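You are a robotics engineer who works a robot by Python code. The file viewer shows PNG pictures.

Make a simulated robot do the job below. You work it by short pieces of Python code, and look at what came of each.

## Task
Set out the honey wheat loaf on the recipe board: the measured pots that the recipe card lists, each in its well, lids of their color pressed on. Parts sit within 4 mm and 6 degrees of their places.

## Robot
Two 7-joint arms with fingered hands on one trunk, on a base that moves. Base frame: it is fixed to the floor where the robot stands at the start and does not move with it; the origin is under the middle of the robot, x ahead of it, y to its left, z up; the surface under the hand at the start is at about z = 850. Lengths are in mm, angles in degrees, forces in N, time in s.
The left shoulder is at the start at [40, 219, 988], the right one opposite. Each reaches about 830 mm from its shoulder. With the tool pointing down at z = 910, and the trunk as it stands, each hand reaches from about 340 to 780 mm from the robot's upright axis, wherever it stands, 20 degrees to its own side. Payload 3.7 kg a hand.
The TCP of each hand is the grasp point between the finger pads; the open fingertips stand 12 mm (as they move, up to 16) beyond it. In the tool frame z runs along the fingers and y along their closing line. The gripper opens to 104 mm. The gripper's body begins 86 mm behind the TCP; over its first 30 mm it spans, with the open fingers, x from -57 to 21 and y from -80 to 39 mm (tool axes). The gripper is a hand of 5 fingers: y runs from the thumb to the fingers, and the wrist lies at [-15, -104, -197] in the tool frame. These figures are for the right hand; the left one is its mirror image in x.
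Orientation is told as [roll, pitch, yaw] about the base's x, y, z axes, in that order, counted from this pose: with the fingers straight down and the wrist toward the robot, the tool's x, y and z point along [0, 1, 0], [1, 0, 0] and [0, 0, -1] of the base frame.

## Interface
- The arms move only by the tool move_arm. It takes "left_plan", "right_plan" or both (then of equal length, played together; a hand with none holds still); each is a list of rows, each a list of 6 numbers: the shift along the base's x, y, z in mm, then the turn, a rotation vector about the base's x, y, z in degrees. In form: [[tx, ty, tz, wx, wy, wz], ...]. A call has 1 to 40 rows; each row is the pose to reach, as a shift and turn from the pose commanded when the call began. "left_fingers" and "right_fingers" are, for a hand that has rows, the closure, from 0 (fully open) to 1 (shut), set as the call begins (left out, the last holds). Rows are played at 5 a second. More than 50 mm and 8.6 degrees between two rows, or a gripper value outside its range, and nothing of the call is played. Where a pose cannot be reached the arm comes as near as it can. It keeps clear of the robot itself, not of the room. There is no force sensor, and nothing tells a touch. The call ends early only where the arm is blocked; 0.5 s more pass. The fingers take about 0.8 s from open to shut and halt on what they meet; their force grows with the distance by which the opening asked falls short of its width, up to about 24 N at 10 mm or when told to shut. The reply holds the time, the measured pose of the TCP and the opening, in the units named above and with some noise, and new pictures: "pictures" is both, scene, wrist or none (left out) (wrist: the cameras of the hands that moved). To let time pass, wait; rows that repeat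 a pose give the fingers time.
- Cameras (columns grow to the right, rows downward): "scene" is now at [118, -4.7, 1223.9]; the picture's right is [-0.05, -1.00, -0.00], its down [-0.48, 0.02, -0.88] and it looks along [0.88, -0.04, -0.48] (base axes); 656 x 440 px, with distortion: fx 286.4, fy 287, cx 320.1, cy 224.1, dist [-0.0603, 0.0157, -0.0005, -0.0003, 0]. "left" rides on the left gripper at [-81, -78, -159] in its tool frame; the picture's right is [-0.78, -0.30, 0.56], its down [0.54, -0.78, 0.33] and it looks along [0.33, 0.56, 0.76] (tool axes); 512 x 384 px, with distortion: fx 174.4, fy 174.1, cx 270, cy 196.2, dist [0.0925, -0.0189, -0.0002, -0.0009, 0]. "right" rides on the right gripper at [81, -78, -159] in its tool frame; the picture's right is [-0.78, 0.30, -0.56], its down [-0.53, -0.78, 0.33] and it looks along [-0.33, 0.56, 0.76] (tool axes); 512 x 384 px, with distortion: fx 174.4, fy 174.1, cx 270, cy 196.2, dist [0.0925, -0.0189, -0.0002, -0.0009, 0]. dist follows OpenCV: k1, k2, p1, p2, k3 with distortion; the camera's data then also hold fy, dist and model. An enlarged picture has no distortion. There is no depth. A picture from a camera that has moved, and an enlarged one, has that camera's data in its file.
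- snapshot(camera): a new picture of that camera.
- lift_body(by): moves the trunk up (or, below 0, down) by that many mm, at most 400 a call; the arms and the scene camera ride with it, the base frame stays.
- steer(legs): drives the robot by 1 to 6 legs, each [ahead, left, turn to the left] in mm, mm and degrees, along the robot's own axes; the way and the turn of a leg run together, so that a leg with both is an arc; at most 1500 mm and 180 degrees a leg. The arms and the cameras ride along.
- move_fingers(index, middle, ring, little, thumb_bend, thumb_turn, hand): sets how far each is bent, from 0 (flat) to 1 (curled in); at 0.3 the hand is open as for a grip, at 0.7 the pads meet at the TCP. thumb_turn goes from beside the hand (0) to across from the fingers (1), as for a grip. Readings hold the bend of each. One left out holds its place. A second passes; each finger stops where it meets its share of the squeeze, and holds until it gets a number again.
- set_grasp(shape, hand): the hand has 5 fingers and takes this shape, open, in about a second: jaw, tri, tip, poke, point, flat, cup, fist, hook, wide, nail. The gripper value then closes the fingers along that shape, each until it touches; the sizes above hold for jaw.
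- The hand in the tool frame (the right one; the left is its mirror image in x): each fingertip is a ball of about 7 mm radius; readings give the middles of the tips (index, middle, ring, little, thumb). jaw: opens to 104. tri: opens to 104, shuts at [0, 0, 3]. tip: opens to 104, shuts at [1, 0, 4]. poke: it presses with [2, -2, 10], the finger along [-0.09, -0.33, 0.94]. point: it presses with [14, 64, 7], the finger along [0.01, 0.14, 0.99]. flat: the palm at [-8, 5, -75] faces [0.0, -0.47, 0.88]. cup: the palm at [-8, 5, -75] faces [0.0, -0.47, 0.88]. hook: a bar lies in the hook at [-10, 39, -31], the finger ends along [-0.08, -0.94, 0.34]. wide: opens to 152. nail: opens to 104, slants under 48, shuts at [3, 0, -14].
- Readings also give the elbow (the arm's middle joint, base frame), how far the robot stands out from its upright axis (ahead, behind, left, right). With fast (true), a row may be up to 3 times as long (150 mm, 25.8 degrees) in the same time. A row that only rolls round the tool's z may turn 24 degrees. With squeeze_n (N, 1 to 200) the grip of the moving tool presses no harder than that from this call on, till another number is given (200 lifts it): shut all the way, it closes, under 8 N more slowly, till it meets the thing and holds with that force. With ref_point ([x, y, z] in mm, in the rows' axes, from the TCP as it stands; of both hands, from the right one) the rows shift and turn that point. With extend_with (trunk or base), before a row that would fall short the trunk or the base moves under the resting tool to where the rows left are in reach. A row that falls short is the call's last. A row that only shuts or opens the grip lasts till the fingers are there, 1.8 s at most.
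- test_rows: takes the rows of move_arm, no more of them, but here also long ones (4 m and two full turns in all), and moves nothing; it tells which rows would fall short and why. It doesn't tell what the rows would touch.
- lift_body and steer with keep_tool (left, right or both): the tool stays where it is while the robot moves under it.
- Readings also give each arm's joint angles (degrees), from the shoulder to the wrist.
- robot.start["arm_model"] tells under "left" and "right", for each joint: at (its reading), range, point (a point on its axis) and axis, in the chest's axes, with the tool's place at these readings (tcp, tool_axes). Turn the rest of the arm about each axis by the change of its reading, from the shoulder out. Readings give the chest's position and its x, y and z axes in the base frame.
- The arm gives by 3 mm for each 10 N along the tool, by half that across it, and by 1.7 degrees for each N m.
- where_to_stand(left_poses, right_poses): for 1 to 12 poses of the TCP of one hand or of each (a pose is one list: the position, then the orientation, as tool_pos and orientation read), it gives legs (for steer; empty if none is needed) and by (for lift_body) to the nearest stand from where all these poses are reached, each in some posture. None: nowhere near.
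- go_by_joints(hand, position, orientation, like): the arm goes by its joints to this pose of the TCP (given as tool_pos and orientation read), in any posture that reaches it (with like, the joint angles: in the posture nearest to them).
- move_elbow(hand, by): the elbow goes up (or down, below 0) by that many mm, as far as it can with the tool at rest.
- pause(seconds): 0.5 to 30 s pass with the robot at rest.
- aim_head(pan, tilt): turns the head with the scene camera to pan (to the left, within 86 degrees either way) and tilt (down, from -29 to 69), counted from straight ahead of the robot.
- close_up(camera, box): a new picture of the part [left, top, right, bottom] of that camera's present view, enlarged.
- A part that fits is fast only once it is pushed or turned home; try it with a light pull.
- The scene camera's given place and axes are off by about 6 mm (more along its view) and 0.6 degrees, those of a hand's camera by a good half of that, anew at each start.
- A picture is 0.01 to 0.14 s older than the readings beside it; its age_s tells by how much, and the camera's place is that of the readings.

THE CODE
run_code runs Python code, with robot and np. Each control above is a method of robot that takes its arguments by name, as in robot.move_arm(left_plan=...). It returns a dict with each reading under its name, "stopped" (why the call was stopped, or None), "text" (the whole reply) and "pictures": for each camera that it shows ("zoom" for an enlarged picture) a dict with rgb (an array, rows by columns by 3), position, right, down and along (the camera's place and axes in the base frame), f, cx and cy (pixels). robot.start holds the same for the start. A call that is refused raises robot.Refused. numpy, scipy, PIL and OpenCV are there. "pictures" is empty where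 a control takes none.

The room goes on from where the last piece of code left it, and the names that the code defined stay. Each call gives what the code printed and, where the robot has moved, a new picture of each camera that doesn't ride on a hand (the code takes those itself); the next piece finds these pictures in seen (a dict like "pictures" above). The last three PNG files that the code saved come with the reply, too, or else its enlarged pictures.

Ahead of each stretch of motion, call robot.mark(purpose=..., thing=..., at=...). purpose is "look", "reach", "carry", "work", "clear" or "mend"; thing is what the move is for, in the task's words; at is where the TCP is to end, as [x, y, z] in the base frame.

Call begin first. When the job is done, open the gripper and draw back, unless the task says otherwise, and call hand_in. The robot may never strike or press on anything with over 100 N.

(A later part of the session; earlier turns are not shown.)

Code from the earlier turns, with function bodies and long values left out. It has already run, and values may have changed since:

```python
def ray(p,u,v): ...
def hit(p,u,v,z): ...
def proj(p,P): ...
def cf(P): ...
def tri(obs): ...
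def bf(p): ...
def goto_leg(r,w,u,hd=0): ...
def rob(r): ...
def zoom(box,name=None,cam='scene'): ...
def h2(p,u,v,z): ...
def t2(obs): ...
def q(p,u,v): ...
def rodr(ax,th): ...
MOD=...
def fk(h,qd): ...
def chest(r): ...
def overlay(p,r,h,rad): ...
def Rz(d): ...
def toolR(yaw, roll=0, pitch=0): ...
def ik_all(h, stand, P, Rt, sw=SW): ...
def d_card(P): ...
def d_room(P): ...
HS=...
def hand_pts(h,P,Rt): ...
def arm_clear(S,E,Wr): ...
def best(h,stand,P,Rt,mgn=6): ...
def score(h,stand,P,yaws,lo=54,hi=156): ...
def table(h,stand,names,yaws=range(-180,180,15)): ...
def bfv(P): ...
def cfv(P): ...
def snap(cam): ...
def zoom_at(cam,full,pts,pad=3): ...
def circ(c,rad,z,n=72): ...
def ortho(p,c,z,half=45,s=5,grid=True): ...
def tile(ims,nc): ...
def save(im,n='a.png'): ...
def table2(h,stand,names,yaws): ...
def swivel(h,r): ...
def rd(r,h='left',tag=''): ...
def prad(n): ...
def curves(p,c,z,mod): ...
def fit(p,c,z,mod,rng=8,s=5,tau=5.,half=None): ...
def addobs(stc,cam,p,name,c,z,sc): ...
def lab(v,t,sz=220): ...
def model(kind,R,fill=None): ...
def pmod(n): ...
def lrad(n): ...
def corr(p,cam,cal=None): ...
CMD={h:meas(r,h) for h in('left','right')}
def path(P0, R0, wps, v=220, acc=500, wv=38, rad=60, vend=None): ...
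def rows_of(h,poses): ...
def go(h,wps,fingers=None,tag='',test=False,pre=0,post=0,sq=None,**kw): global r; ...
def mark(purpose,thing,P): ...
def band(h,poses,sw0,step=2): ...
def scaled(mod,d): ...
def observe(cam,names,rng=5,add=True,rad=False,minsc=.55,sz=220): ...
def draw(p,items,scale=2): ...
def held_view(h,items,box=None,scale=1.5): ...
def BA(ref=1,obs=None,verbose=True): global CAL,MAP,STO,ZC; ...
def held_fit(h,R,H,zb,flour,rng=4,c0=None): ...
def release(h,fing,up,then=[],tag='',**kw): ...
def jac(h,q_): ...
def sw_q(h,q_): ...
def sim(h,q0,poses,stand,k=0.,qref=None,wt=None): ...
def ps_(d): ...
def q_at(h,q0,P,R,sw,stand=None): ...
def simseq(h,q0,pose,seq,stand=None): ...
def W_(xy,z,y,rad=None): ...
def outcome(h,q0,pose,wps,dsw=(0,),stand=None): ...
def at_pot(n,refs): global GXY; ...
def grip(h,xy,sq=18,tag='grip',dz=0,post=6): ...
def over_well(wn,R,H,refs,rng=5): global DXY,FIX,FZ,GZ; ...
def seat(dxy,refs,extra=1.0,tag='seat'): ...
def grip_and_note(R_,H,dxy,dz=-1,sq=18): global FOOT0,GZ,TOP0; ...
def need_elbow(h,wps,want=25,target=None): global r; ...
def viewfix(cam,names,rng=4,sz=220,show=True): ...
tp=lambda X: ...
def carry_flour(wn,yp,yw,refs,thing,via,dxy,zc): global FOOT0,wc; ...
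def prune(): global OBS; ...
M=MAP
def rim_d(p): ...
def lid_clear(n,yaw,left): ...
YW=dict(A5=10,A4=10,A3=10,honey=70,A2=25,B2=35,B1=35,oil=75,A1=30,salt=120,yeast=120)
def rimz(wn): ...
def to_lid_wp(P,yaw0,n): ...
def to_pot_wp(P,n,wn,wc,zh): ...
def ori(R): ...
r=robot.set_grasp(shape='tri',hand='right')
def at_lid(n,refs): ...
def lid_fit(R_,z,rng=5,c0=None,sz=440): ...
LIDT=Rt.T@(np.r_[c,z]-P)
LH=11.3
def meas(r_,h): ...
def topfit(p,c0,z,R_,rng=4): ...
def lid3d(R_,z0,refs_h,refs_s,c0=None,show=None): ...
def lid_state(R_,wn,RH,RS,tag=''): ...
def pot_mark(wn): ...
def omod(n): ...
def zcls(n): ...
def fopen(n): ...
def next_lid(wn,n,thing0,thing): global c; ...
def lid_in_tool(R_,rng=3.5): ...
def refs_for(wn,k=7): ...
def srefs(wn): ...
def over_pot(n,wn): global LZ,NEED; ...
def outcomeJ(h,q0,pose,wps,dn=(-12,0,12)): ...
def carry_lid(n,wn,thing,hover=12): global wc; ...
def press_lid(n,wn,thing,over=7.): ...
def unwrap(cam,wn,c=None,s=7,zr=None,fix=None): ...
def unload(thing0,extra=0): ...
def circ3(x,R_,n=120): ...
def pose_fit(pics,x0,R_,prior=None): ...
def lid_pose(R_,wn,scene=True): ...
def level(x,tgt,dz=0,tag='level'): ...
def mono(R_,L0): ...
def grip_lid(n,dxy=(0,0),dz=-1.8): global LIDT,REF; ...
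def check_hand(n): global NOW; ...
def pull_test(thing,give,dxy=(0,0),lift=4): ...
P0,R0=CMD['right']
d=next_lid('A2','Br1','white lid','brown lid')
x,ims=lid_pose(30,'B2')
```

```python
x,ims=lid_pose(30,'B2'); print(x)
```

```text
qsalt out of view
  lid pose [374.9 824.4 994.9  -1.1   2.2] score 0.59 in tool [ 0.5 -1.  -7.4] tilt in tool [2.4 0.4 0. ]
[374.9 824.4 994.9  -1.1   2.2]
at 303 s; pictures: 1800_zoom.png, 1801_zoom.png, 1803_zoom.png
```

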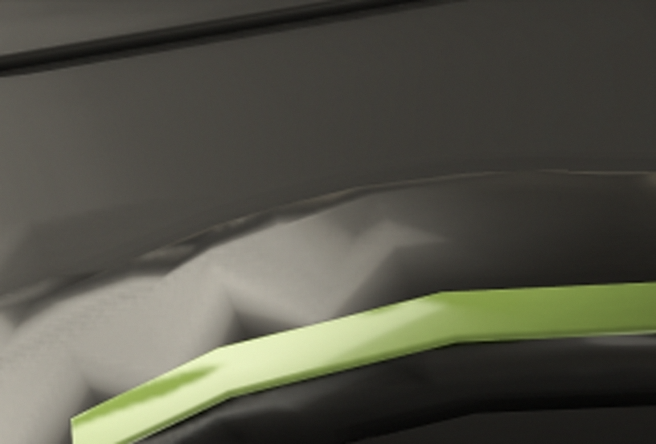

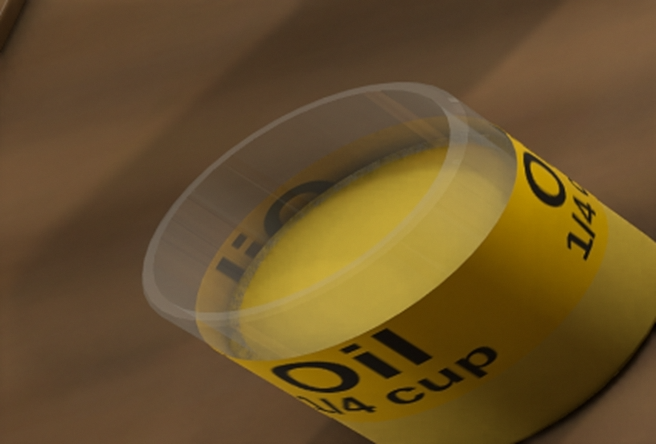

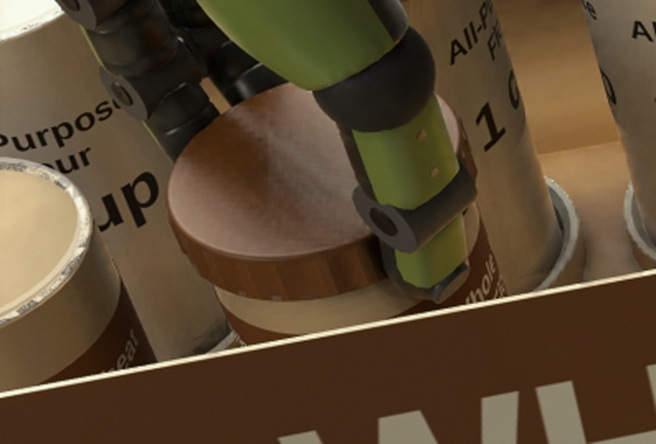

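```python
p=zoom_at('right',corr(snap('right'),'right'),np.r_[circ([376,824],36,995),circ([376,824],32,965)])
save(p['rgb'],'a.png')
```

```text
at 303 s; pictures: a.png
```

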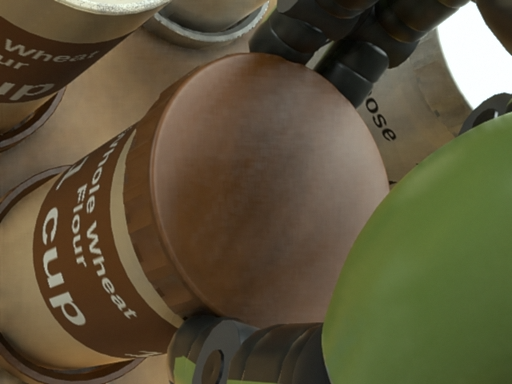

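```python
ims=[unwrap('scene','B2',c=np.array([375.5,824.])),unwrap('right','B2',c=np.array([376.5,824.5])),unwrap('scene','B1'),unwrap('scene','A4'),unwrap('scene','A3')]
save(tile(ims,5),'a.png')
```

```text
at 303 s; pictures: a.png
```

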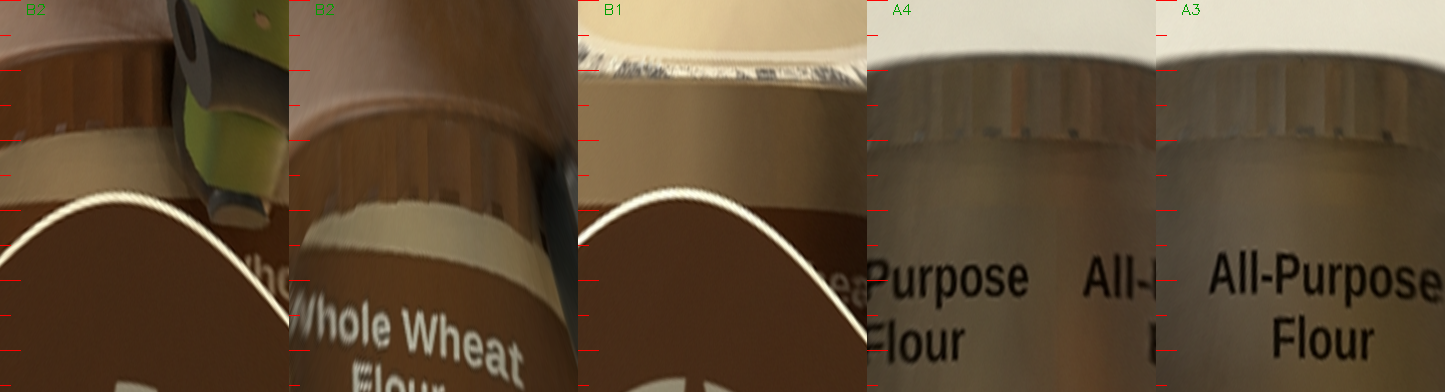

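```python
pull_test('brown lid',5.1,dxy=(0,0),lift=4)
P,Rt=meas(r,'right'); print(P, CMD['right'][0])
```

```text
pull t 303.8 P [376.  821.7 990.5] ori [ 0.  -0.6 34.8] wd 47.0 sw 101 clr 58 q [  96   57 -106   94   63  -51   51] cz 1232.2 
[375.3 822.4 990.5] [374.7 821.6 991.6]
at 304 s; pictures: scene, a.png, b.png
```

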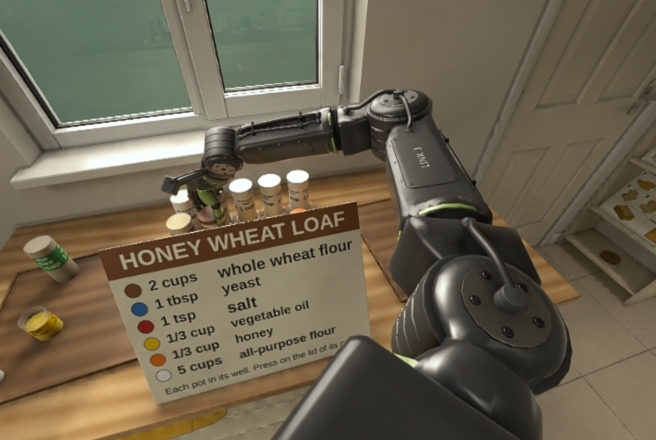

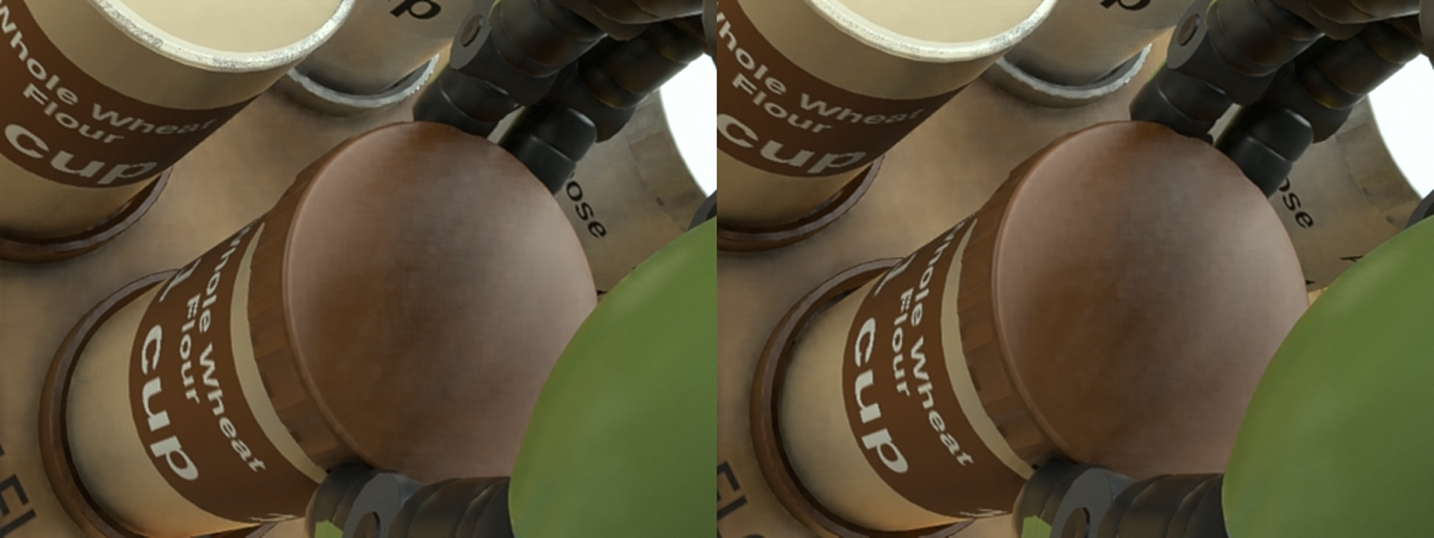

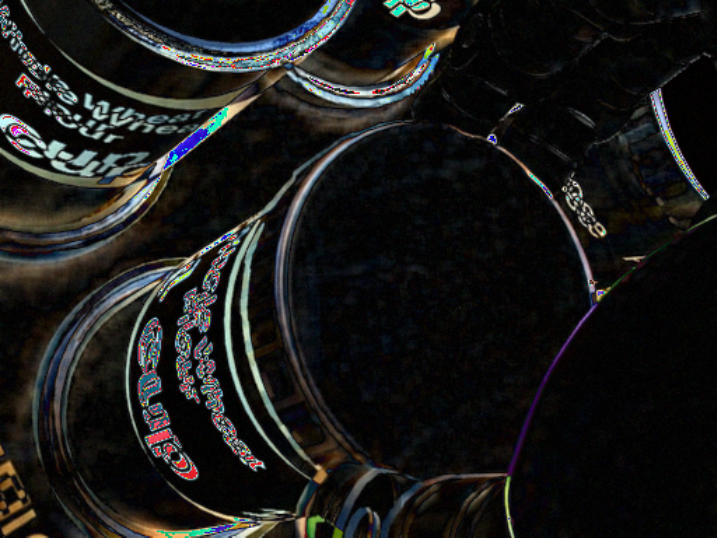

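```python
im2=[ims[0],unwrap('scene','B2',c=np.array([374.6,821.8])),ims[1],unwrap('right','B2',c=np.array([375.5,822.3]))]
save(tile(im2,4),'a.png')
X,gap,_,fx=lid3d(30,995,refs_for('B2',9),srefs('B2'),c0=M['qB2']); print(X,gap)
```

```text
qsalt out of view
[375.6 823.1 993.7] 0.1263305584546733
at 304 s; pictures: a.png
```

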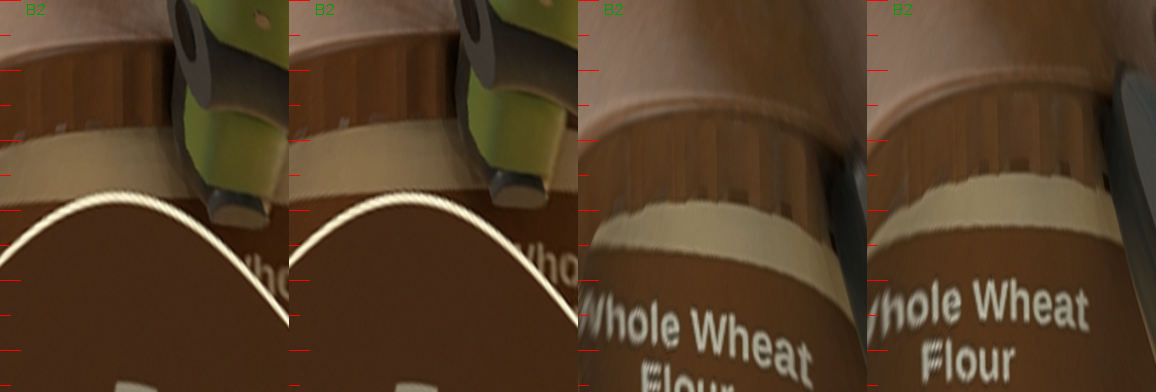

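```python
pull_test('brown lid',0,dxy=(0,0),lift=3)
im3=unwrap('scene','B2',c=np.array([374.6,821.8])); save(tile([im2[0],im2[1],im3],3),'c.png')
```

```text
pull t 304.8 P [375.7 822.8 993.4] ori [ 0.  -0.7 34.8] wd 46.9 sw 100 clr 59 q [  96   57 -106   94   63  -51   51] cz 1232.2
at 305 s; pictures: scene, a.png, b.png, c.png
```

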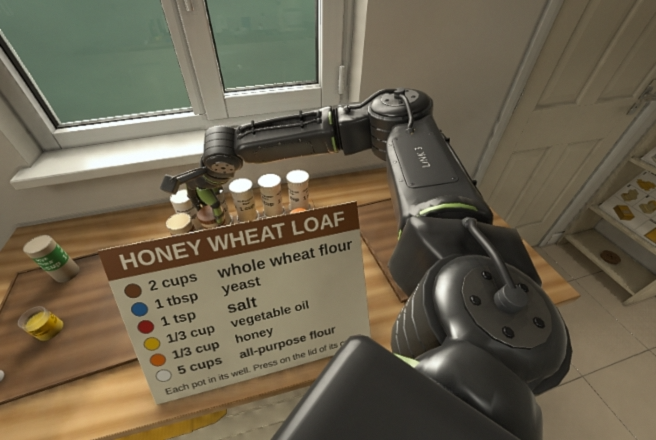

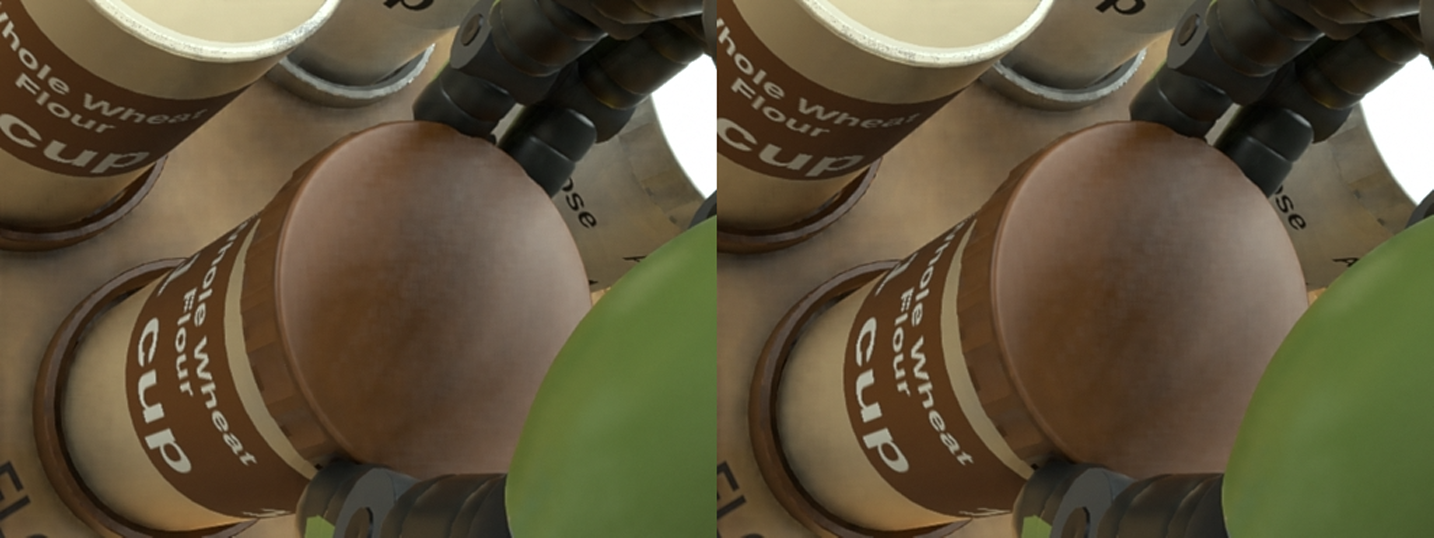

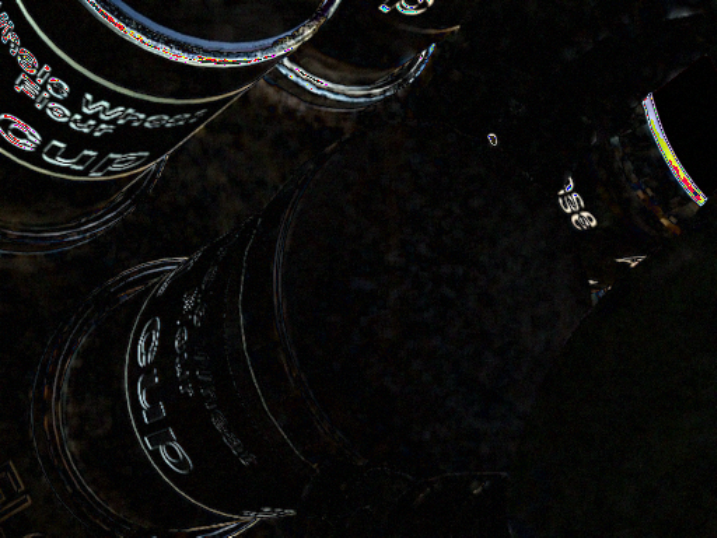

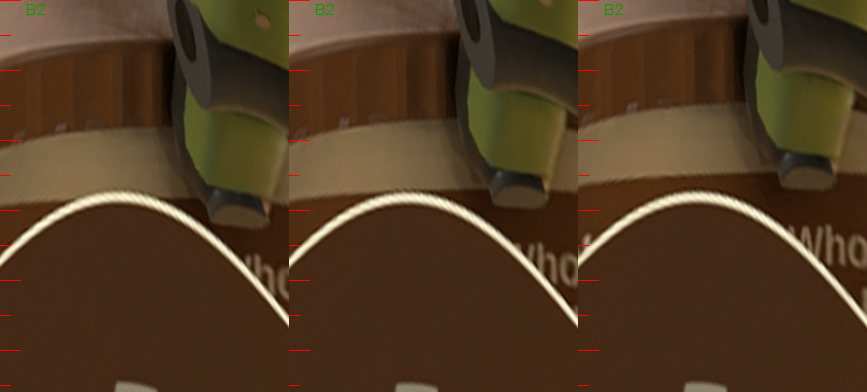

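```python
P0,R0=CMD['right']; mark('work','brown lid',P0-[0,0,5.6]); go('right',[(P0+[0,0,-5.6],R0)],v=25,acc=100,tag='set back')
d=next_lid('B2','Br2','brown lid','brown lid')
```

```text
set back t 305.4 P [375.6 822.7 989.3] ori [ 0.  -0.7 34.8] wd 46.9 sw 100 clr 58 q [  96   57 -106   94   63  -51   51] cz 1232.2 
[[(95, 54, 1)], [(88, 63, -1)], [(86, 69, -1)]]
open t 306.8 P [375.  820.5 989.2] ori [ 0.1 -0.2 34.8] wd 71.6 sw 100 clr 58 q [  96   56 -106   93   64  -51   51] cz 1232.3 
at Br2 t 312.1 P [165.6 387.8 871.6] ori [ 0.1 -0.3 34.8] wd 68.1 sw 112 clr 179 q [  88  137 -123  115   99  -25  -34] cz 1228.3 
lBl out of view
  viewfix n=1 rms 0.06 TCP true [164.7 388.6 871.1] cmd [163.7 387.7 871. ]
  lid - tcp [-1.1 -0.9] tool [-0.1 -1.4] lid-map [-0.   0.1] score ok
at 312 s; pictures: scene, a.png
```

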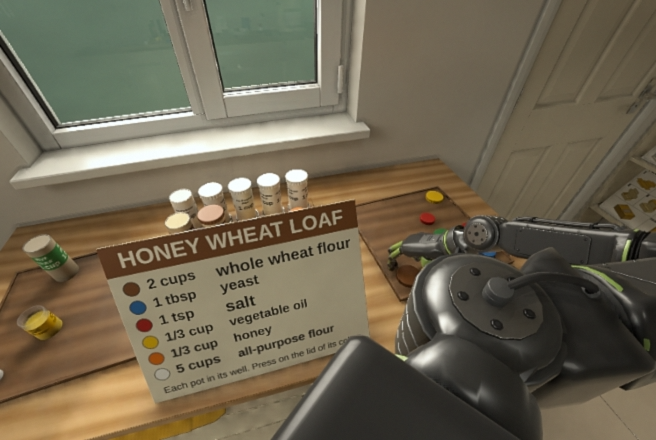

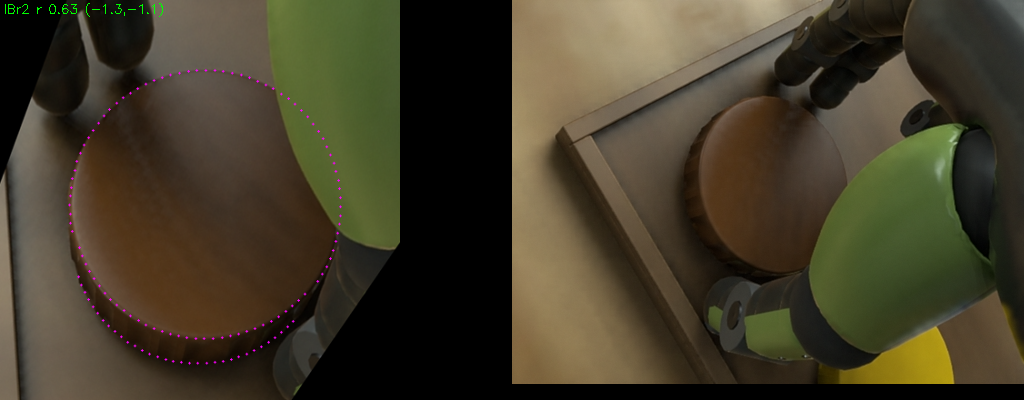

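```python
grip_lid('Br2',d*.6,dz=-1.4)
```

```text
grip t 314.0 P [163.6 386.1 871.8] ori [ 0.1 -0.3 34.8] wd 47.6 sw 113 clr 179 q [  88  137 -123  115   99  -25  -35] cz 1228.3 
  tips [[9.8, 33.0, 4.2], [-8.4, 34.0, 4.3], [-25.0, -6.6, -63.1], [-35.6, -7.4, -68.6], [-0.2, -33.3, 2.6]]
  lid in tool [-0.6  0.2 -4.1] [-0.1 -0.2 -5. ] score 0.47 mono [-0.6  0.3 -3.9] [ 0.6 -1.6] 0.46
at 314 s; pictures: scene, 1881_zoom.png, 1883_zoom.png
```

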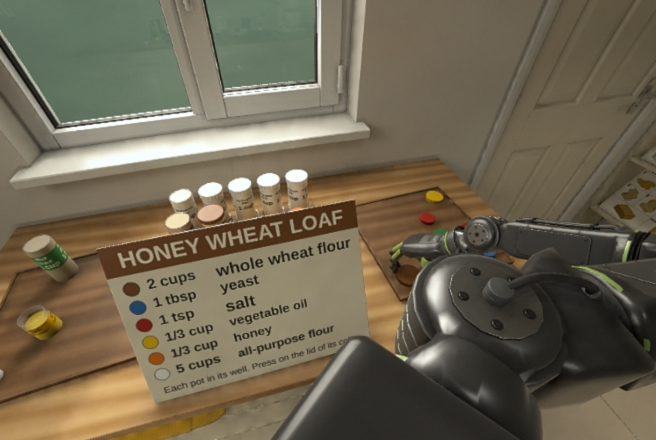

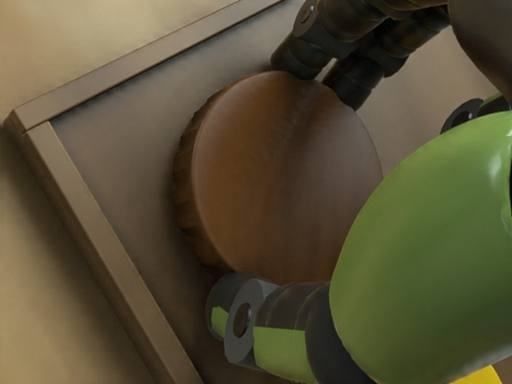

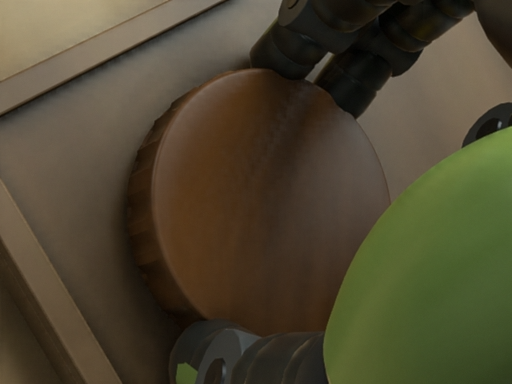

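```python
carry_lid('Br2','B1','brown lid'); over_pot('Br2','B1'); check_hand('Br2'); x,ims=lid_pose(30,'B1')
```

```text
[[(73, -22, 9), (74, -35, 45)], [(81, 3, 7), (82, -10, 50)], [(88, 26, 4), (89, 13, 54)]]
high [[(69, 3, 9)], [(77, 27, 7)], [(84, 49, 4)]]
Traceback (most recent call last):
  File "code130", line 1, in <module>
    carry_lid('Br2','B1','brown lid'); over_pot('Br2','B1'); check_hand('Br2'); x,ims=lid_pose(30,'B1')
    ~~~~~~~~~^^^^^^^^^^^^^^^^^^^^^^^^
  File "code102", line 23, in carry_lid
    o=outcomeJ('right',r['right_joint angles'],CMD['right'],[hi]); print('high',o); assert min(x[1] for y_ in o for x in y_)>12
                                                                                           ^^^^^^^^^^^^^^^^^^^^^^^^^^^^^^^^^^^^
AssertionError
at 314 s; pictures: none, as the robot has not moved
```

```python
n,wn='Br2','B1'; y=YW[wn]; wc=M['q'+wn]-(toolR(y)@LIDT)[:2]; zh=rimz(wn)+12+LH+LIDT[2]
q0=r['right_joint angles']; P=CMD['right'][0]
print(MOD['right']['rng'])
for yy in (20,35,50,65):
  for zt in (1085,1120,1150):
    hi=[W_(P,930,35,30),W_((330,450),1030,35,70),W_((350,560),zt,(35+yy)/2,60),W_(wc,zt,yy)]
    print(yy,zt,outcomeJ('right',q0,CMD['right'],[hi,[W_(wc,zh,yy)],[W_(wc,rimz(wn)-12,yy)]]))
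wps=[to_pot_wp(P,n,wn,wc,zh),[W_(wc,rimz(wn)-12,y)]]
print(outcome('right',q0,CMD['right'],wps,(-10,0,8,16,24)))
```

```text
[[ -66.  170.]
 [ -23.  147.]
 [-147.  147.]
 [   2.  144.]
 [-164.  164.]
 [-115.  115.]
 [-172.  172.]]
20 1085 [[(68, -2, 9), (70, -32, 28), (71, -45, 35)], [(76, 24, 7), (79, -5, 32), (80, -19, 39)], [(84, 48, 4), (86, 18, 36), (87, 5, 43)]]
20 1120 [[(65, 8, 9), (68, -38, 24), (69, -52, 34)], [(73, 33, 7), (77, -11, 28), (78, -24, 38)], [(81, 56, 4), (84, 13, 32), (85, -1, 42)]]
20 1150 [[(62, 16, 9), (67, -43, 20), (67, -57, 33)], [(71, 42, 7), (75, -16, 25), (76, -29, 37)], [(78, 64, 4), (83, 8, 29), (84, -5, 41)]]
35 1085 [[(69, 3, 9), (71, -28, 36), (72, -41, 44)], [(77, 27, 7), (79, -3, 41), (80, -16, 48)], [(84, 49, 4), (86, 20, 45), (87, 7, 52)]]
35 1120 [[(65, 10, 9), (69, -35, 32), (70, -48, 43)], [(74, 36, 7), (78, -9, 36), (79, -22, 47)], [(81, 58, 4), (85, 14, 41), (86, 1, 51)]]
35 1150 [[(63, 19, 9), (68, -40, 28), (68, -53, 42)], [(71, 43, 7), (76, -14, 33), (77, -27, 46)], [(78, 65, 4), (83, 9, 37), (84, -4, 51)]]
50 1085 [[(70, 7, 9), (72, -23, 43), (74, -36, 51)], [(77, 30, 7), (80, 1, 48), (81, -12, 56)], [(84, 51, 4), (87, 22, 52), (88, 9, 60)]]
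50 1120 [[(66, 16, 9), (70, -30, 38), (71, -43, 50)], [(74, 39, 7), (78, -6, 43), (79, -19, 54)], [(81, 59, 4), (85, 16, 47), (86, 3, 59)]]
50 1150 [[(63, 23, 9), (68, -36, 34), (69, -49, 49)], [(71, 46, 7), (76, -11, 38), (77, -24, 53)], [(78, 67, 4), (83, 10, 43), (85, -2, 58)]]
65 1085 [[(70, 13, 9), (73, -18, 46), (74, -31, 54)], [(78, 34, 7), (81, 4, 51), (82, -9, 59)], [(84, 52, 4), (87, 23, 55), (88, 10, 61)]]
65 1120 [[(66, 21, 9), (71, -25, 41), (72, -38, 53)], [(74, 42, 7), (78, -3, 46), (79, -16, 57)], [(80, 60, 4), (85, 16, 50), (86, 4, 62)]]
65 1150 [[(63, 28, 9), (68, -31, 36), (69, -44, 51)], [(70, 49, 7), (76, -9, 41), (77, -22, 56)], [(77, 68, 4), (83, 11, 45), (84, -2, 60)]]
[[(90, 31, 4), (91, 19, 55)], [(81, 3, 7), (82, -10, 50)], [(72, -27, 10), (73, -40, 44)], [(49, -75, 13), (50, -76, 33)], [(162, 79, -1), (164, 61, -1)]]
at 314 s; pictures: none, as the robot has not moved
```

```python
hi=[W_(P,930,35,30),W_((330,450),1030,35,70),W_((360,580),1085,35,60),W_((374,800),1085,35)]
o=outcomeJ('right',q0,CMD['right'],[hi]); print(o); assert min(x[1] for y_ in o for x in y_)>20
mark('carry','brown lid',[*wc,rimz(wn)])
go('right',hi,v=220,acc=400,tag='short of B1')
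rest=[W_(wc,1060,y,35),W_(wc,zh,y)]
need_elbow('right',[rest,[W_(wc,rimz(wn)-12,y)]],want=25,target=48)
go('right',rest,v=170,acc=350,vend=200,post=2,tag='over '+wn)
over_pot('Br2','B1'); check_hand('Br2'); x,ims=lid_pose(30,'B1')
```

```text
[[(72, 31, 9)], [(78, 53, 7)], [(84, 71, 4)]]
short of B1 t 318.4 P [ 373.1  799.4 1085.5] ori [ 0.1 -0.2 34.8] wd 47.4 sw 76 clr 46 q [ 80  59 -66  96  64 -75  37] cz 1231.9 
  predicted [(77, -11, 40), (78, -24, 47)]
elbow +64 t 319.9 P [ 373.2  799.2 1085.2] ori [ 0.1 -0.2 34.8] wd 47.4 sw 93 clr 101 q [103  61 -99  96  73 -63  42] cz 1235.6 
  predicted [(98, 58, 46), (99, 45, 45)]
over B1 t 322.0 P [ 373.9  898.5 1013. ] ori [ 0.  -0.2 34.8] wd 47.3 sw 101 clr 69 q [  97   44 -105   84   67  -54   53] cz 1233.9 
qoil out of view
qsalt out of view
choney out of view
  viewfix n=1 rms 0.06 TCP true [ 373.1  899.9 1011.4] cmd [ 373.   898.2 1011.7]
  lid in tool [-0.9  0.1 -5. ] [-0.1 -0.6 -6.5] 0.48 lid [ 373.6  899.2 1016.4] pot map [373.5 897.9] pot direct [372.5 897.8] 0.70
  scene lid [ 371.1  897.6 1016.4] 0.61
  need [-0.6 -1.4]
  in hand: moved [-0.5 -0.1 -0.1] tilted [-0.6  0.6] 0.47 tips [[8.7, 32.3, 3.5], [-9.5, 34.3, 4.0], [-0.3, -33.1, 3.4]]
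qoil out of view
qsalt out of view
choney out of view
  lid pose [ 374.6  899.1 1014.2   -0.7   -1. ] score 0.56 in tool [-1.6  0.8 -2.8] tilt in tool [-0.4 -1.1 -0. ]
at 322 s; pictures: scene, a.png, b.png
```

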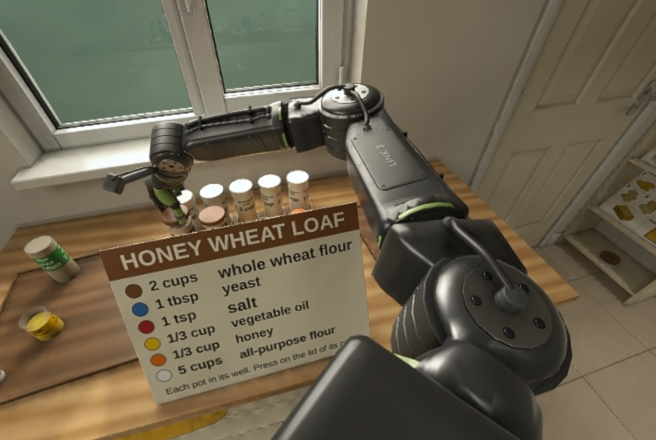

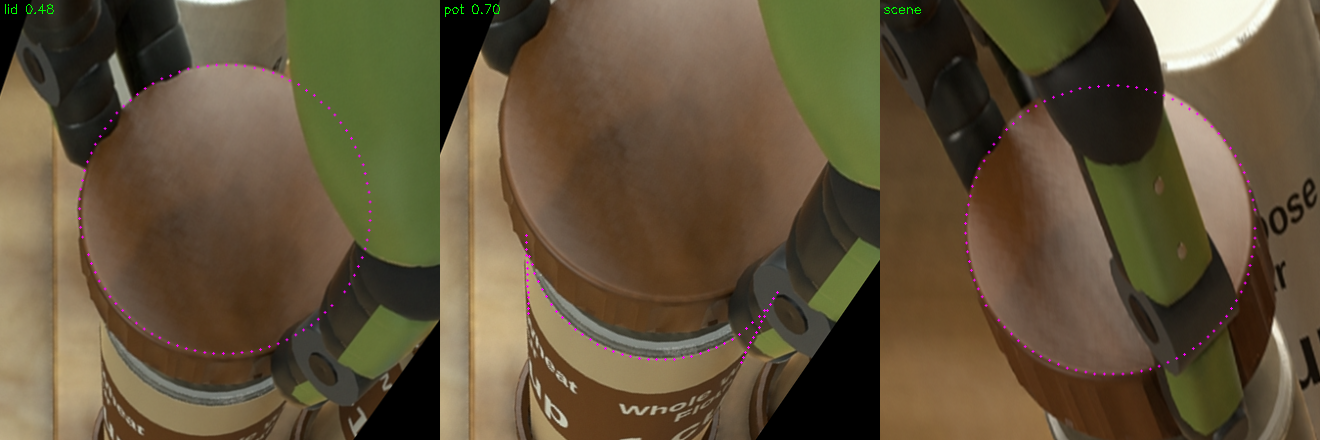

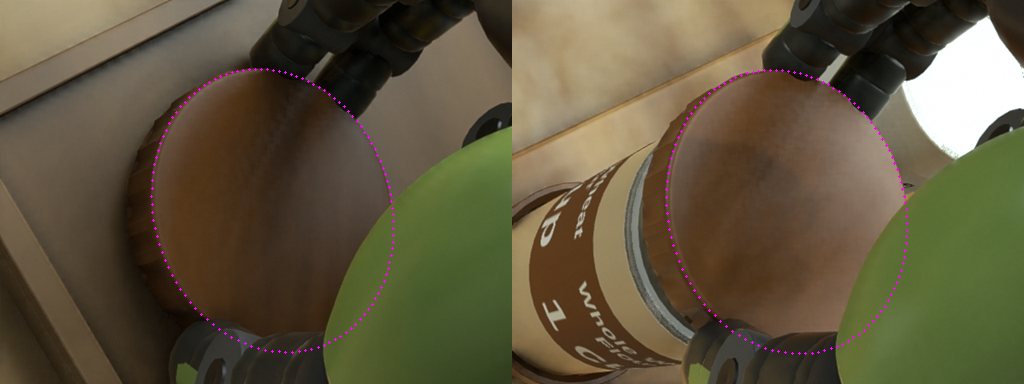

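```python
NEED=np.array([-.9,-1.2]); LZ=1015.2; press_lid('Br2','B1','brown lid',over=8.5)
save(tile([unwrap('scene','B1',c=MAP['cB1']),unwrap('scene','B2'),unwrap('right','B1',c=MAP['cB1'])],3),'c.png')
```

```text
press B1 t 323.8 P [372.2 895.8 989.3] ori [ 0.3 -0.4 34.8] wd 47.1 sw 101 clr 56 q [  94   44 -105   83   64  -52   54] cz 1232.7 
qoil out of view
qsalt out of view
choney out of view
  viewfix n=2 rms 0.72 TCP true [372.1 899.9 989.5] cmd [372.1 897.  981.3]
  lid [372.6 898.7 995.8] over seat 2.5 off pot [-0.9  0.8] in tool [-1.3 -0.2 -6.2] give 8.3 tips [8.7, 32.3, 3.5] [-9.1, 32.3, 2.7] [-0.3, -33.1, 3.4]
qoil out of view
qsalt out of view
choney out of view
  stereo [374.8 898.3 992.5] gap 0.5
at 324 s; pictures: scene, a.png, c.png
```

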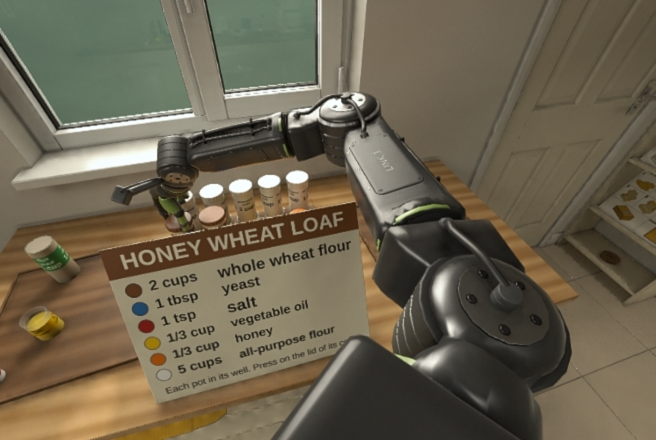

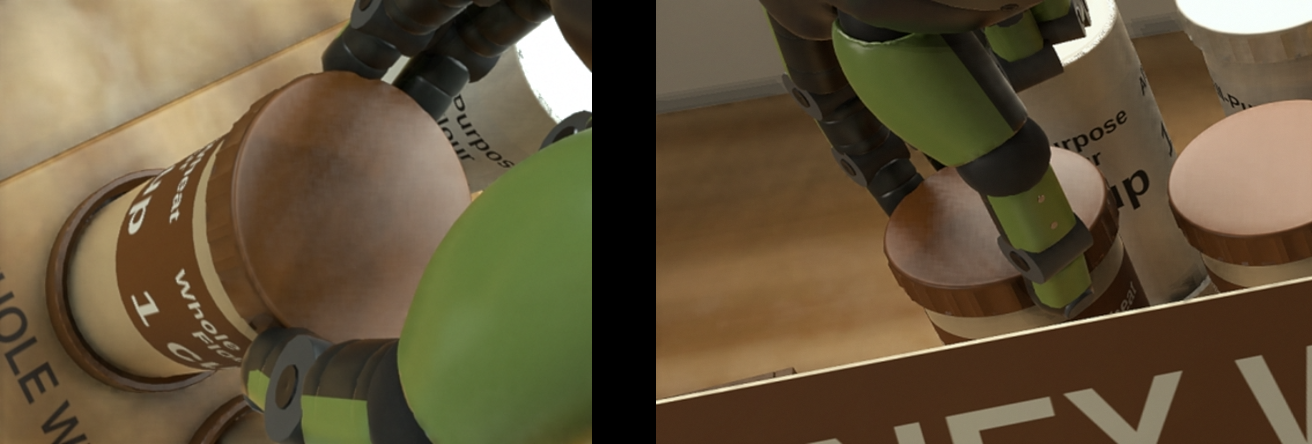

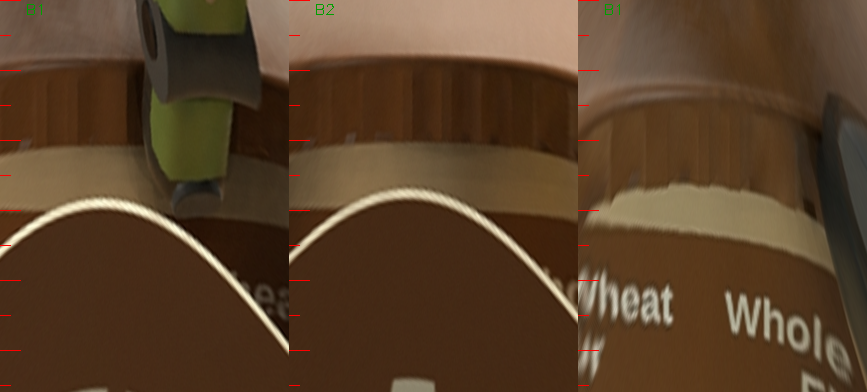

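```python
MAP['cB1']=np.array([374.,898.3]); MAP['cB2']=np.array([374.6,821.4])
unload('brown lid'); d=next_lid('B1','Y2','brown lid','yellow lid')
```

```text
ease t 324.4 P [371.8 897.5 990.7] ori [ 0.1 -0.1 34.8] wd 47.1 sw 101 clr 56 q [  94   44 -105   84   64  -53   54] cz 1232.5 
[[(89, 47, 8)], [(85, 59, 6)], [(80, 70, 5)]]
open t 325.9 P [372.3 897.7 988.3] ori [ 0.  -0.1 34.8] wd 74.9 sw 101 clr 57 q [  94   44 -105   84   64  -53   54] cz 1234.0 
at Y2 t 331.8 P [168.5 309.2 872.5] ori [-0.2  0.1 60.1] wd 64.1 sw 85 clr 258 q [ 114  141 -117   90  108  -68  -79] cz 1232.2 
lBl out of view
lR2 out of view
  viewfix n=1 rms 0.11 TCP true [168.1 309.9 872.1] cmd [168.7 307.8 871. ]
  lid - tcp [-0.2 -1.6] tool [-0.6 -1.5] lid-map [-0.7  0.5] score ok
at 332 s; pictures: scene, a.png
```

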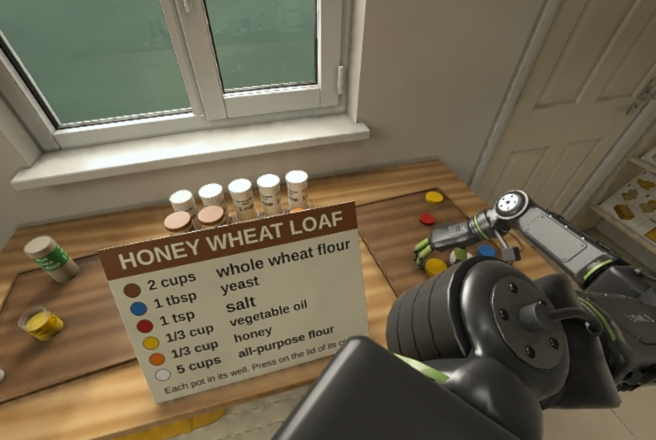

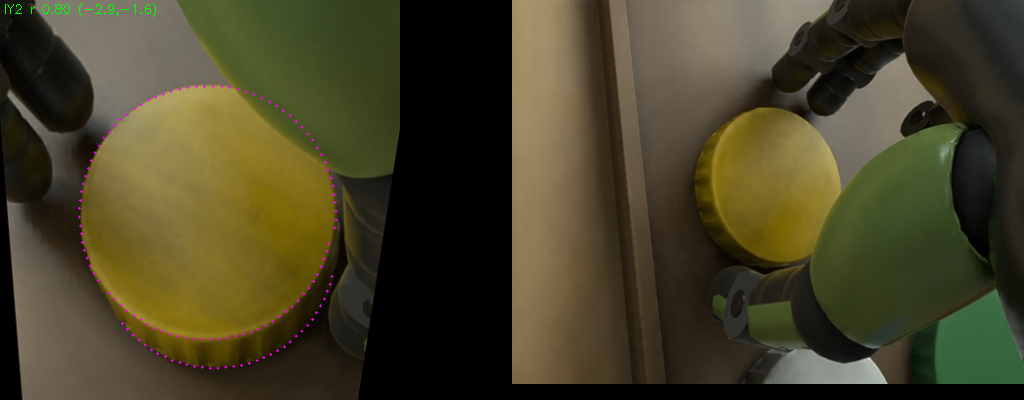

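```python
print(lrad('Y2'),lrad('Y1'),lrad('O'),lrad('R1'),lrad('R2'),lrad('Bl')); grip_lid('Y2',d*.6,dz=-2.0)
n,wn='Y2','oil'; y=YW[wn]; wc=M['q'+wn]-(toolR(y)@LIDT)[:2]; zh=rimz(wn)+12+LH+LIDT[2]
print(outcomeJ('right',r['right_joint angles'],CMD['right'],[to_pot_wp(CMD['right'][0],n,wn,wc,zh),[W_(wc,rimz(wn)-12,y)]]))
```

```text
26.5 26.5 26.5 21.3 21.3 21.3
grip t 333.7 P [168.1 305.6 869.6] ori [-0.2  0.1 60.1] wd 41.1 sw 85 clr 258 q [ 114  141 -117   89  108  -68  -79] cz 1232.2 
  tips [[9.0, 28.2, 4.6], [-8.3, 29.4, 3.6], [-25.2, -6.9, -62.4], [-35.6, -7.0, -67.9], [-0.3, -31.4, 2.7]]
  lid in tool [-0.3 -0.3 -3.3] [-0.1 -0.4 -3.7] score 0.67 mono [-0.5  0.3 -3. ] [1.4 1.4] 0.65
[[(100, 50, 9), (103, 38, 45)], [(104, 55, 7), (107, 42, 35)], [(108, 59, 4), (111, 46, 26)]]
at 334 s; pictures: scene, 2011_zoom.png, 2013_zoom.png
```

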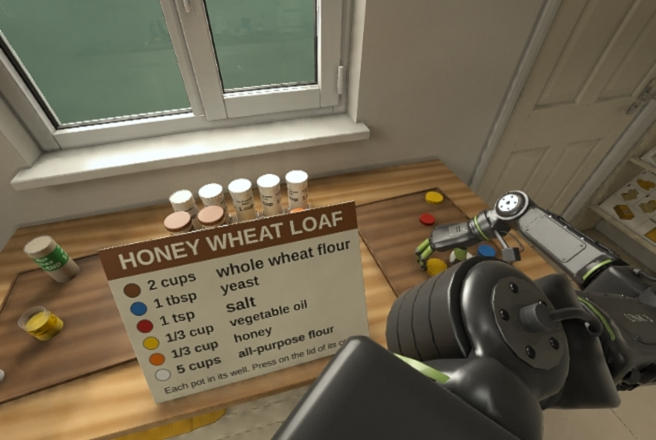

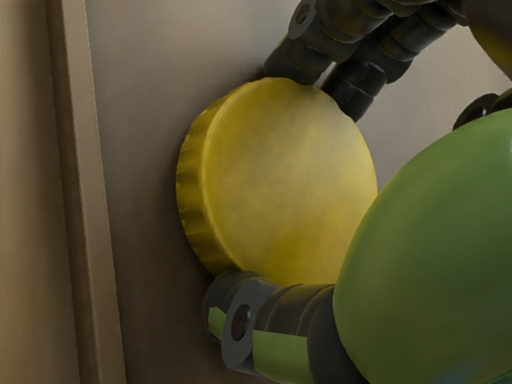

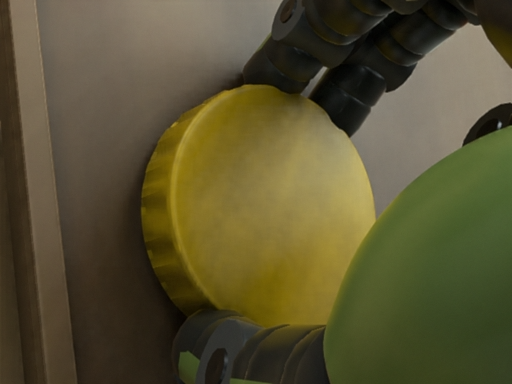

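```python
def pot_clear(wn,yaw,z):
    pts=hand_pts('right',np.r_[M['q'+wn],z],toolR(yaw))[0]; out={}
    for o_ in ['A1','A2','A3','A4','A5','B1','B2','oil','honey','yeast','salt']:
        if o_==wn: continue
        zt=ZC[zcls('c'+o_)]; R_=30 if o_[0] in 'AB' else 26.5 if o_[0] in 'oh' else 21.3
        dr=np.maximum(np.linalg.norm(pts[:,:2]-M['q'+o_],axis=1)-R_,0); dz=np.maximum(pts[:,2]-zt,0); dd=(np.hypot(dr,dz)-HS[:,3]).min()
        if dd<40: out[o_]=round(dd)
    return out
print(HS)
for wn_,z in (('oil',933),('A1',989),('salt',920),('yeast',920),('honey',933)):
    print(wn_,YW[wn_],pot_clear(wn_,YW[wn_],z))
```

```text
[[ -15. -104. -197.   52.]
 [ -15.  -87. -175.   48.]
 [ -15.  -70. -153.   44.]
 [ -15.  -50. -125.   42.]
 [ -15.  -25. -100.   42.]
 [ -15.   10.  -85.   40.]
 [  81.  -78. -159.   22.]
 [  86.  -87. -172.   28.]
 [  45.  -85. -175.   20.]
 [   0.  -45.  -70.   22.]
 [   0.  -50.  -35.   14.]
 [ -40.   35.  -55.   18.]
 [   8.   35.  -55.   16.]]
oil 75 {'A3': 1, 'A4': 24, 'B2': 33, 'honey': 25}
A1 30 {'A2': 34, 'B1': 27, 'B2': 39}
salt 120 {'oil': 39, 'honey': 27}
yeast 120 {'B1': 26, 'B2': 1}
honey 70 {'A4': 12, 'A5': 9}
at 334 s; pictures: none, as the robot has not moved
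```

```python
def room(wn,yaw,z):
    return round((d_room(hand_pts('right',np.r_[M['q'+wn],z],toolR(yaw))[0])-HS[:,3]).min())
for yy in (45,55,65,75,85,95,105,115):
    YW['oil']=yy; wc=M['qoil']-(toolR(yy)@LIDT)[:2]
    print(yy,pot_clear('oil',yy,933),room('oil',yy,933),outcomeJ('right',r['right_joint angles'],CMD['right'],[to_pot_wp(CMD['right'][0],'Y2','oil',wc,zh),[W_(wc,rimz('oil')-12,yy)]],dn=(-12,0,12)))
YW['oil']=75
for yy in (90,100,110,120,130,140,150): print('yeast',yy,pot_clear('yeast',yy,920),room('yeast',yy,920),'salt',pot_clear('salt',yy,920),room('salt',yy,920))
```

```text
45 {'A3': 12, 'A4': 6, 'salt': 39} 32 [[(98, 30, 9), (101, 16, 47)], [(102, 34, 7), (105, 20, 36)], [(106, 38, 4), (109, 24, 25)]]
55 {'A3': 6, 'A4': 12, 'B2': 36, 'honey': 34} 34 [[(99, 38, 9), (102, 24, 46)], [(102, 42, 7), (106, 28, 35)], [(106, 46, 4), (110, 33, 24)]]
65 {'A3': 2, 'A4': 20, 'B2': 34, 'honey': 28} 39 [[(100, 44, 9), (103, 31, 45)], [(103, 48, 7), (106, 35, 35)], [(107, 53, 4), (111, 39, 25)]]
75 {'A3': 1, 'A4': 24, 'B2': 33, 'honey': 25} 48 [[(100, 50, 9), (103, 38, 45)], [(104, 55, 7), (107, 42, 35)], [(108, 59, 4), (111, 46, 26)]]
85 {'A3': 4, 'A4': 25, 'B2': 33, 'honey': 23} 60 [[(101, 56, 9), (103, 42, 40)], [(105, 61, 7), (107, 47, 35)], [(109, 66, 4), (112, 51, 27)]]
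95 {'A3': 9, 'A4': 22, 'B2': 35, 'honey': 23} 75 [[(101, 57, 9), (104, 44, 34)], [(106, 62, 7), (108, 49, 29)], [(110, 68, 4), (113, 54, 23)]]
105 {'A3': 17, 'A4': 19, 'B2': 28, 'honey': 24} 93 [[(102, 56, 9), (104, 42, 30)], [(107, 63, 7), (109, 48, 25)], [(112, 69, 4), (114, 54, 19)]]
115 {'A3': 23, 'A4': 17, 'B2': 21, 'honey': 28} 112 [[(102, 51, 9), (104, 37, 28)], [(108, 59, 7), (110, 44, 23)], [(113, 67, 4), (116, 51, 17)]]
yeast 90 {'B1': 14, 'B2': 4} -20 salt {'oil': 24} -18
yeast 100 {'B1': 15, 'B2': 7} -4 salt {'oil': 28} -2
yeast 110 {'B1': 19, 'B2': 4} 14 salt {'oil': 33, 'honey': 33} 17
yeast 120 {'B1': 26, 'B2': 1} 34 salt {'oil': 39, 'honey': 27} 37
yeast 130 {'B1': 31, 'B2': -2} 32 salt {'honey': 22} 35
yeast 140 {'B1': 32, 'B2': -3} 29 salt {'honey': 20} 31
yeast 150 {'B1': 28, 'B2': -3} 27 salt {'oil': 37, 'honey': 20} 29
at 334 s; pictures: none, as the robot has not moved
```

```python
YW['oil']=102
carry_lid('Y2','oil','yellow lid'); over_pot('Y2','oil'); check_hand('Y2')
```

```text
[[(101, 57, 9), (104, 43, 31)], [(106, 64, 7), (109, 49, 26)], [(111, 70, 4), (114, 55, 20)]]
over oil t 338.8 P [372.4 706.9 956. ] ori [ -0.1   0.1 101.9] wd 41.2 sw 105 clr 64 q [  92   64 -108   68  135  -61  -77] cz 1232.8 
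cA5 out of view
  viewfix n=6 rms 0.36 TCP true [374.4 709.1 955.5] cmd [374.  706.9 955.8]
  lid in tool [-0.5 -0.6 -4.1] [-0.1 -1.  -4.9] 0.71 lid [375.  708.6 959.6] pot map [374.4 706.7] pot direct [374.  706.4] 0.67
  need [-0.9 -2. ]
  in hand: moved [-0.6 -0.1 -0.1] tilted [0.4 0.6] 0.69 tips [[9.0, 28.2, 4.6], [-8.3, 29.4, 3.6], [-0.3, -31.4, 2.7]]
at 339 s; pictures: scene, a.png, b.png
```

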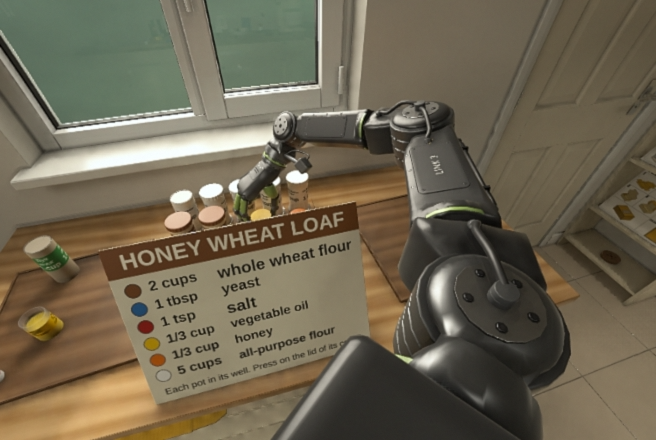

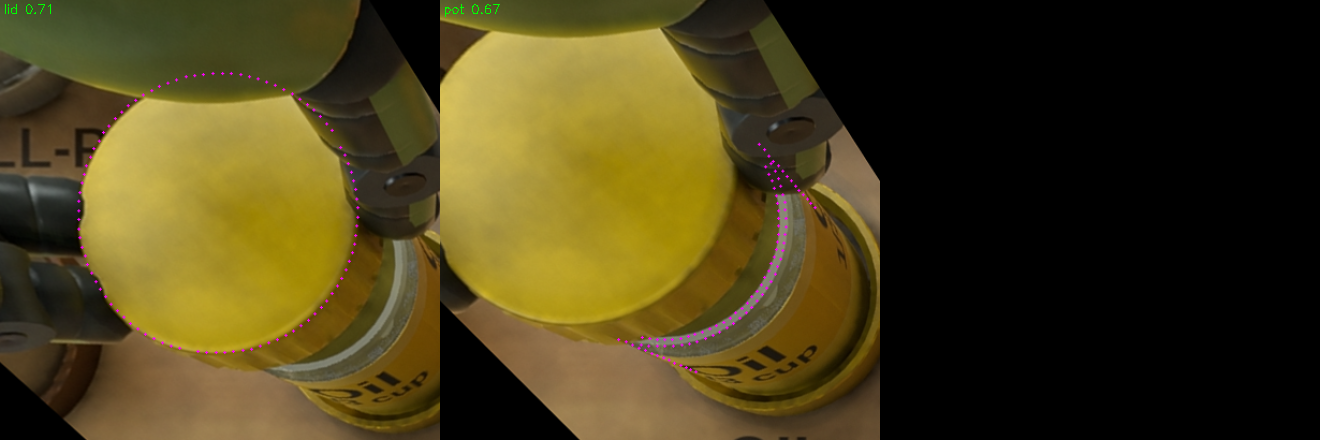

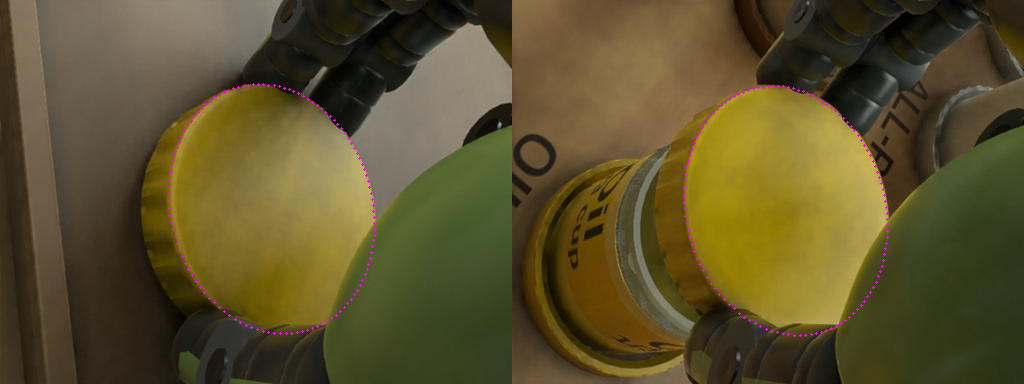

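```python
print(M['woil'],M['qoil']); NEED=np.array([-.8,-2.1]); LZ=959.2; press_lid('Y2','oil','yellow lid',over=8)
save(tile([unwrap('right','oil',c=MAP['coil'])],1),'c.png')
```

```text
[374.7 706. ] [374.4 706.7]
press oil t 340.6 P [373.1 707.  932.7] ori [ -0.4  -0.3 101.6] wd 41.2 sw 107 clr 55 q [  88   63 -109   66  137  -58  -80] cz 1236.2 
cA5 out of view
  viewfix n=5 rms 0.37 TCP true [373.5 707.8 931.5] cmd [373.2 704.8 925.4]
  lid [374.3 707.5 936.2] over seat -0.6 off pot [-0.   0.8] in tool [-0.8 -0.4 -4.7] give 6.1 tips [9.4, 26.6, 4.0] [-7.3, 29.6, 2.5] [-0.3, -31.4, 2.7]
at 341 s; pictures: scene, a.png, c.png
```

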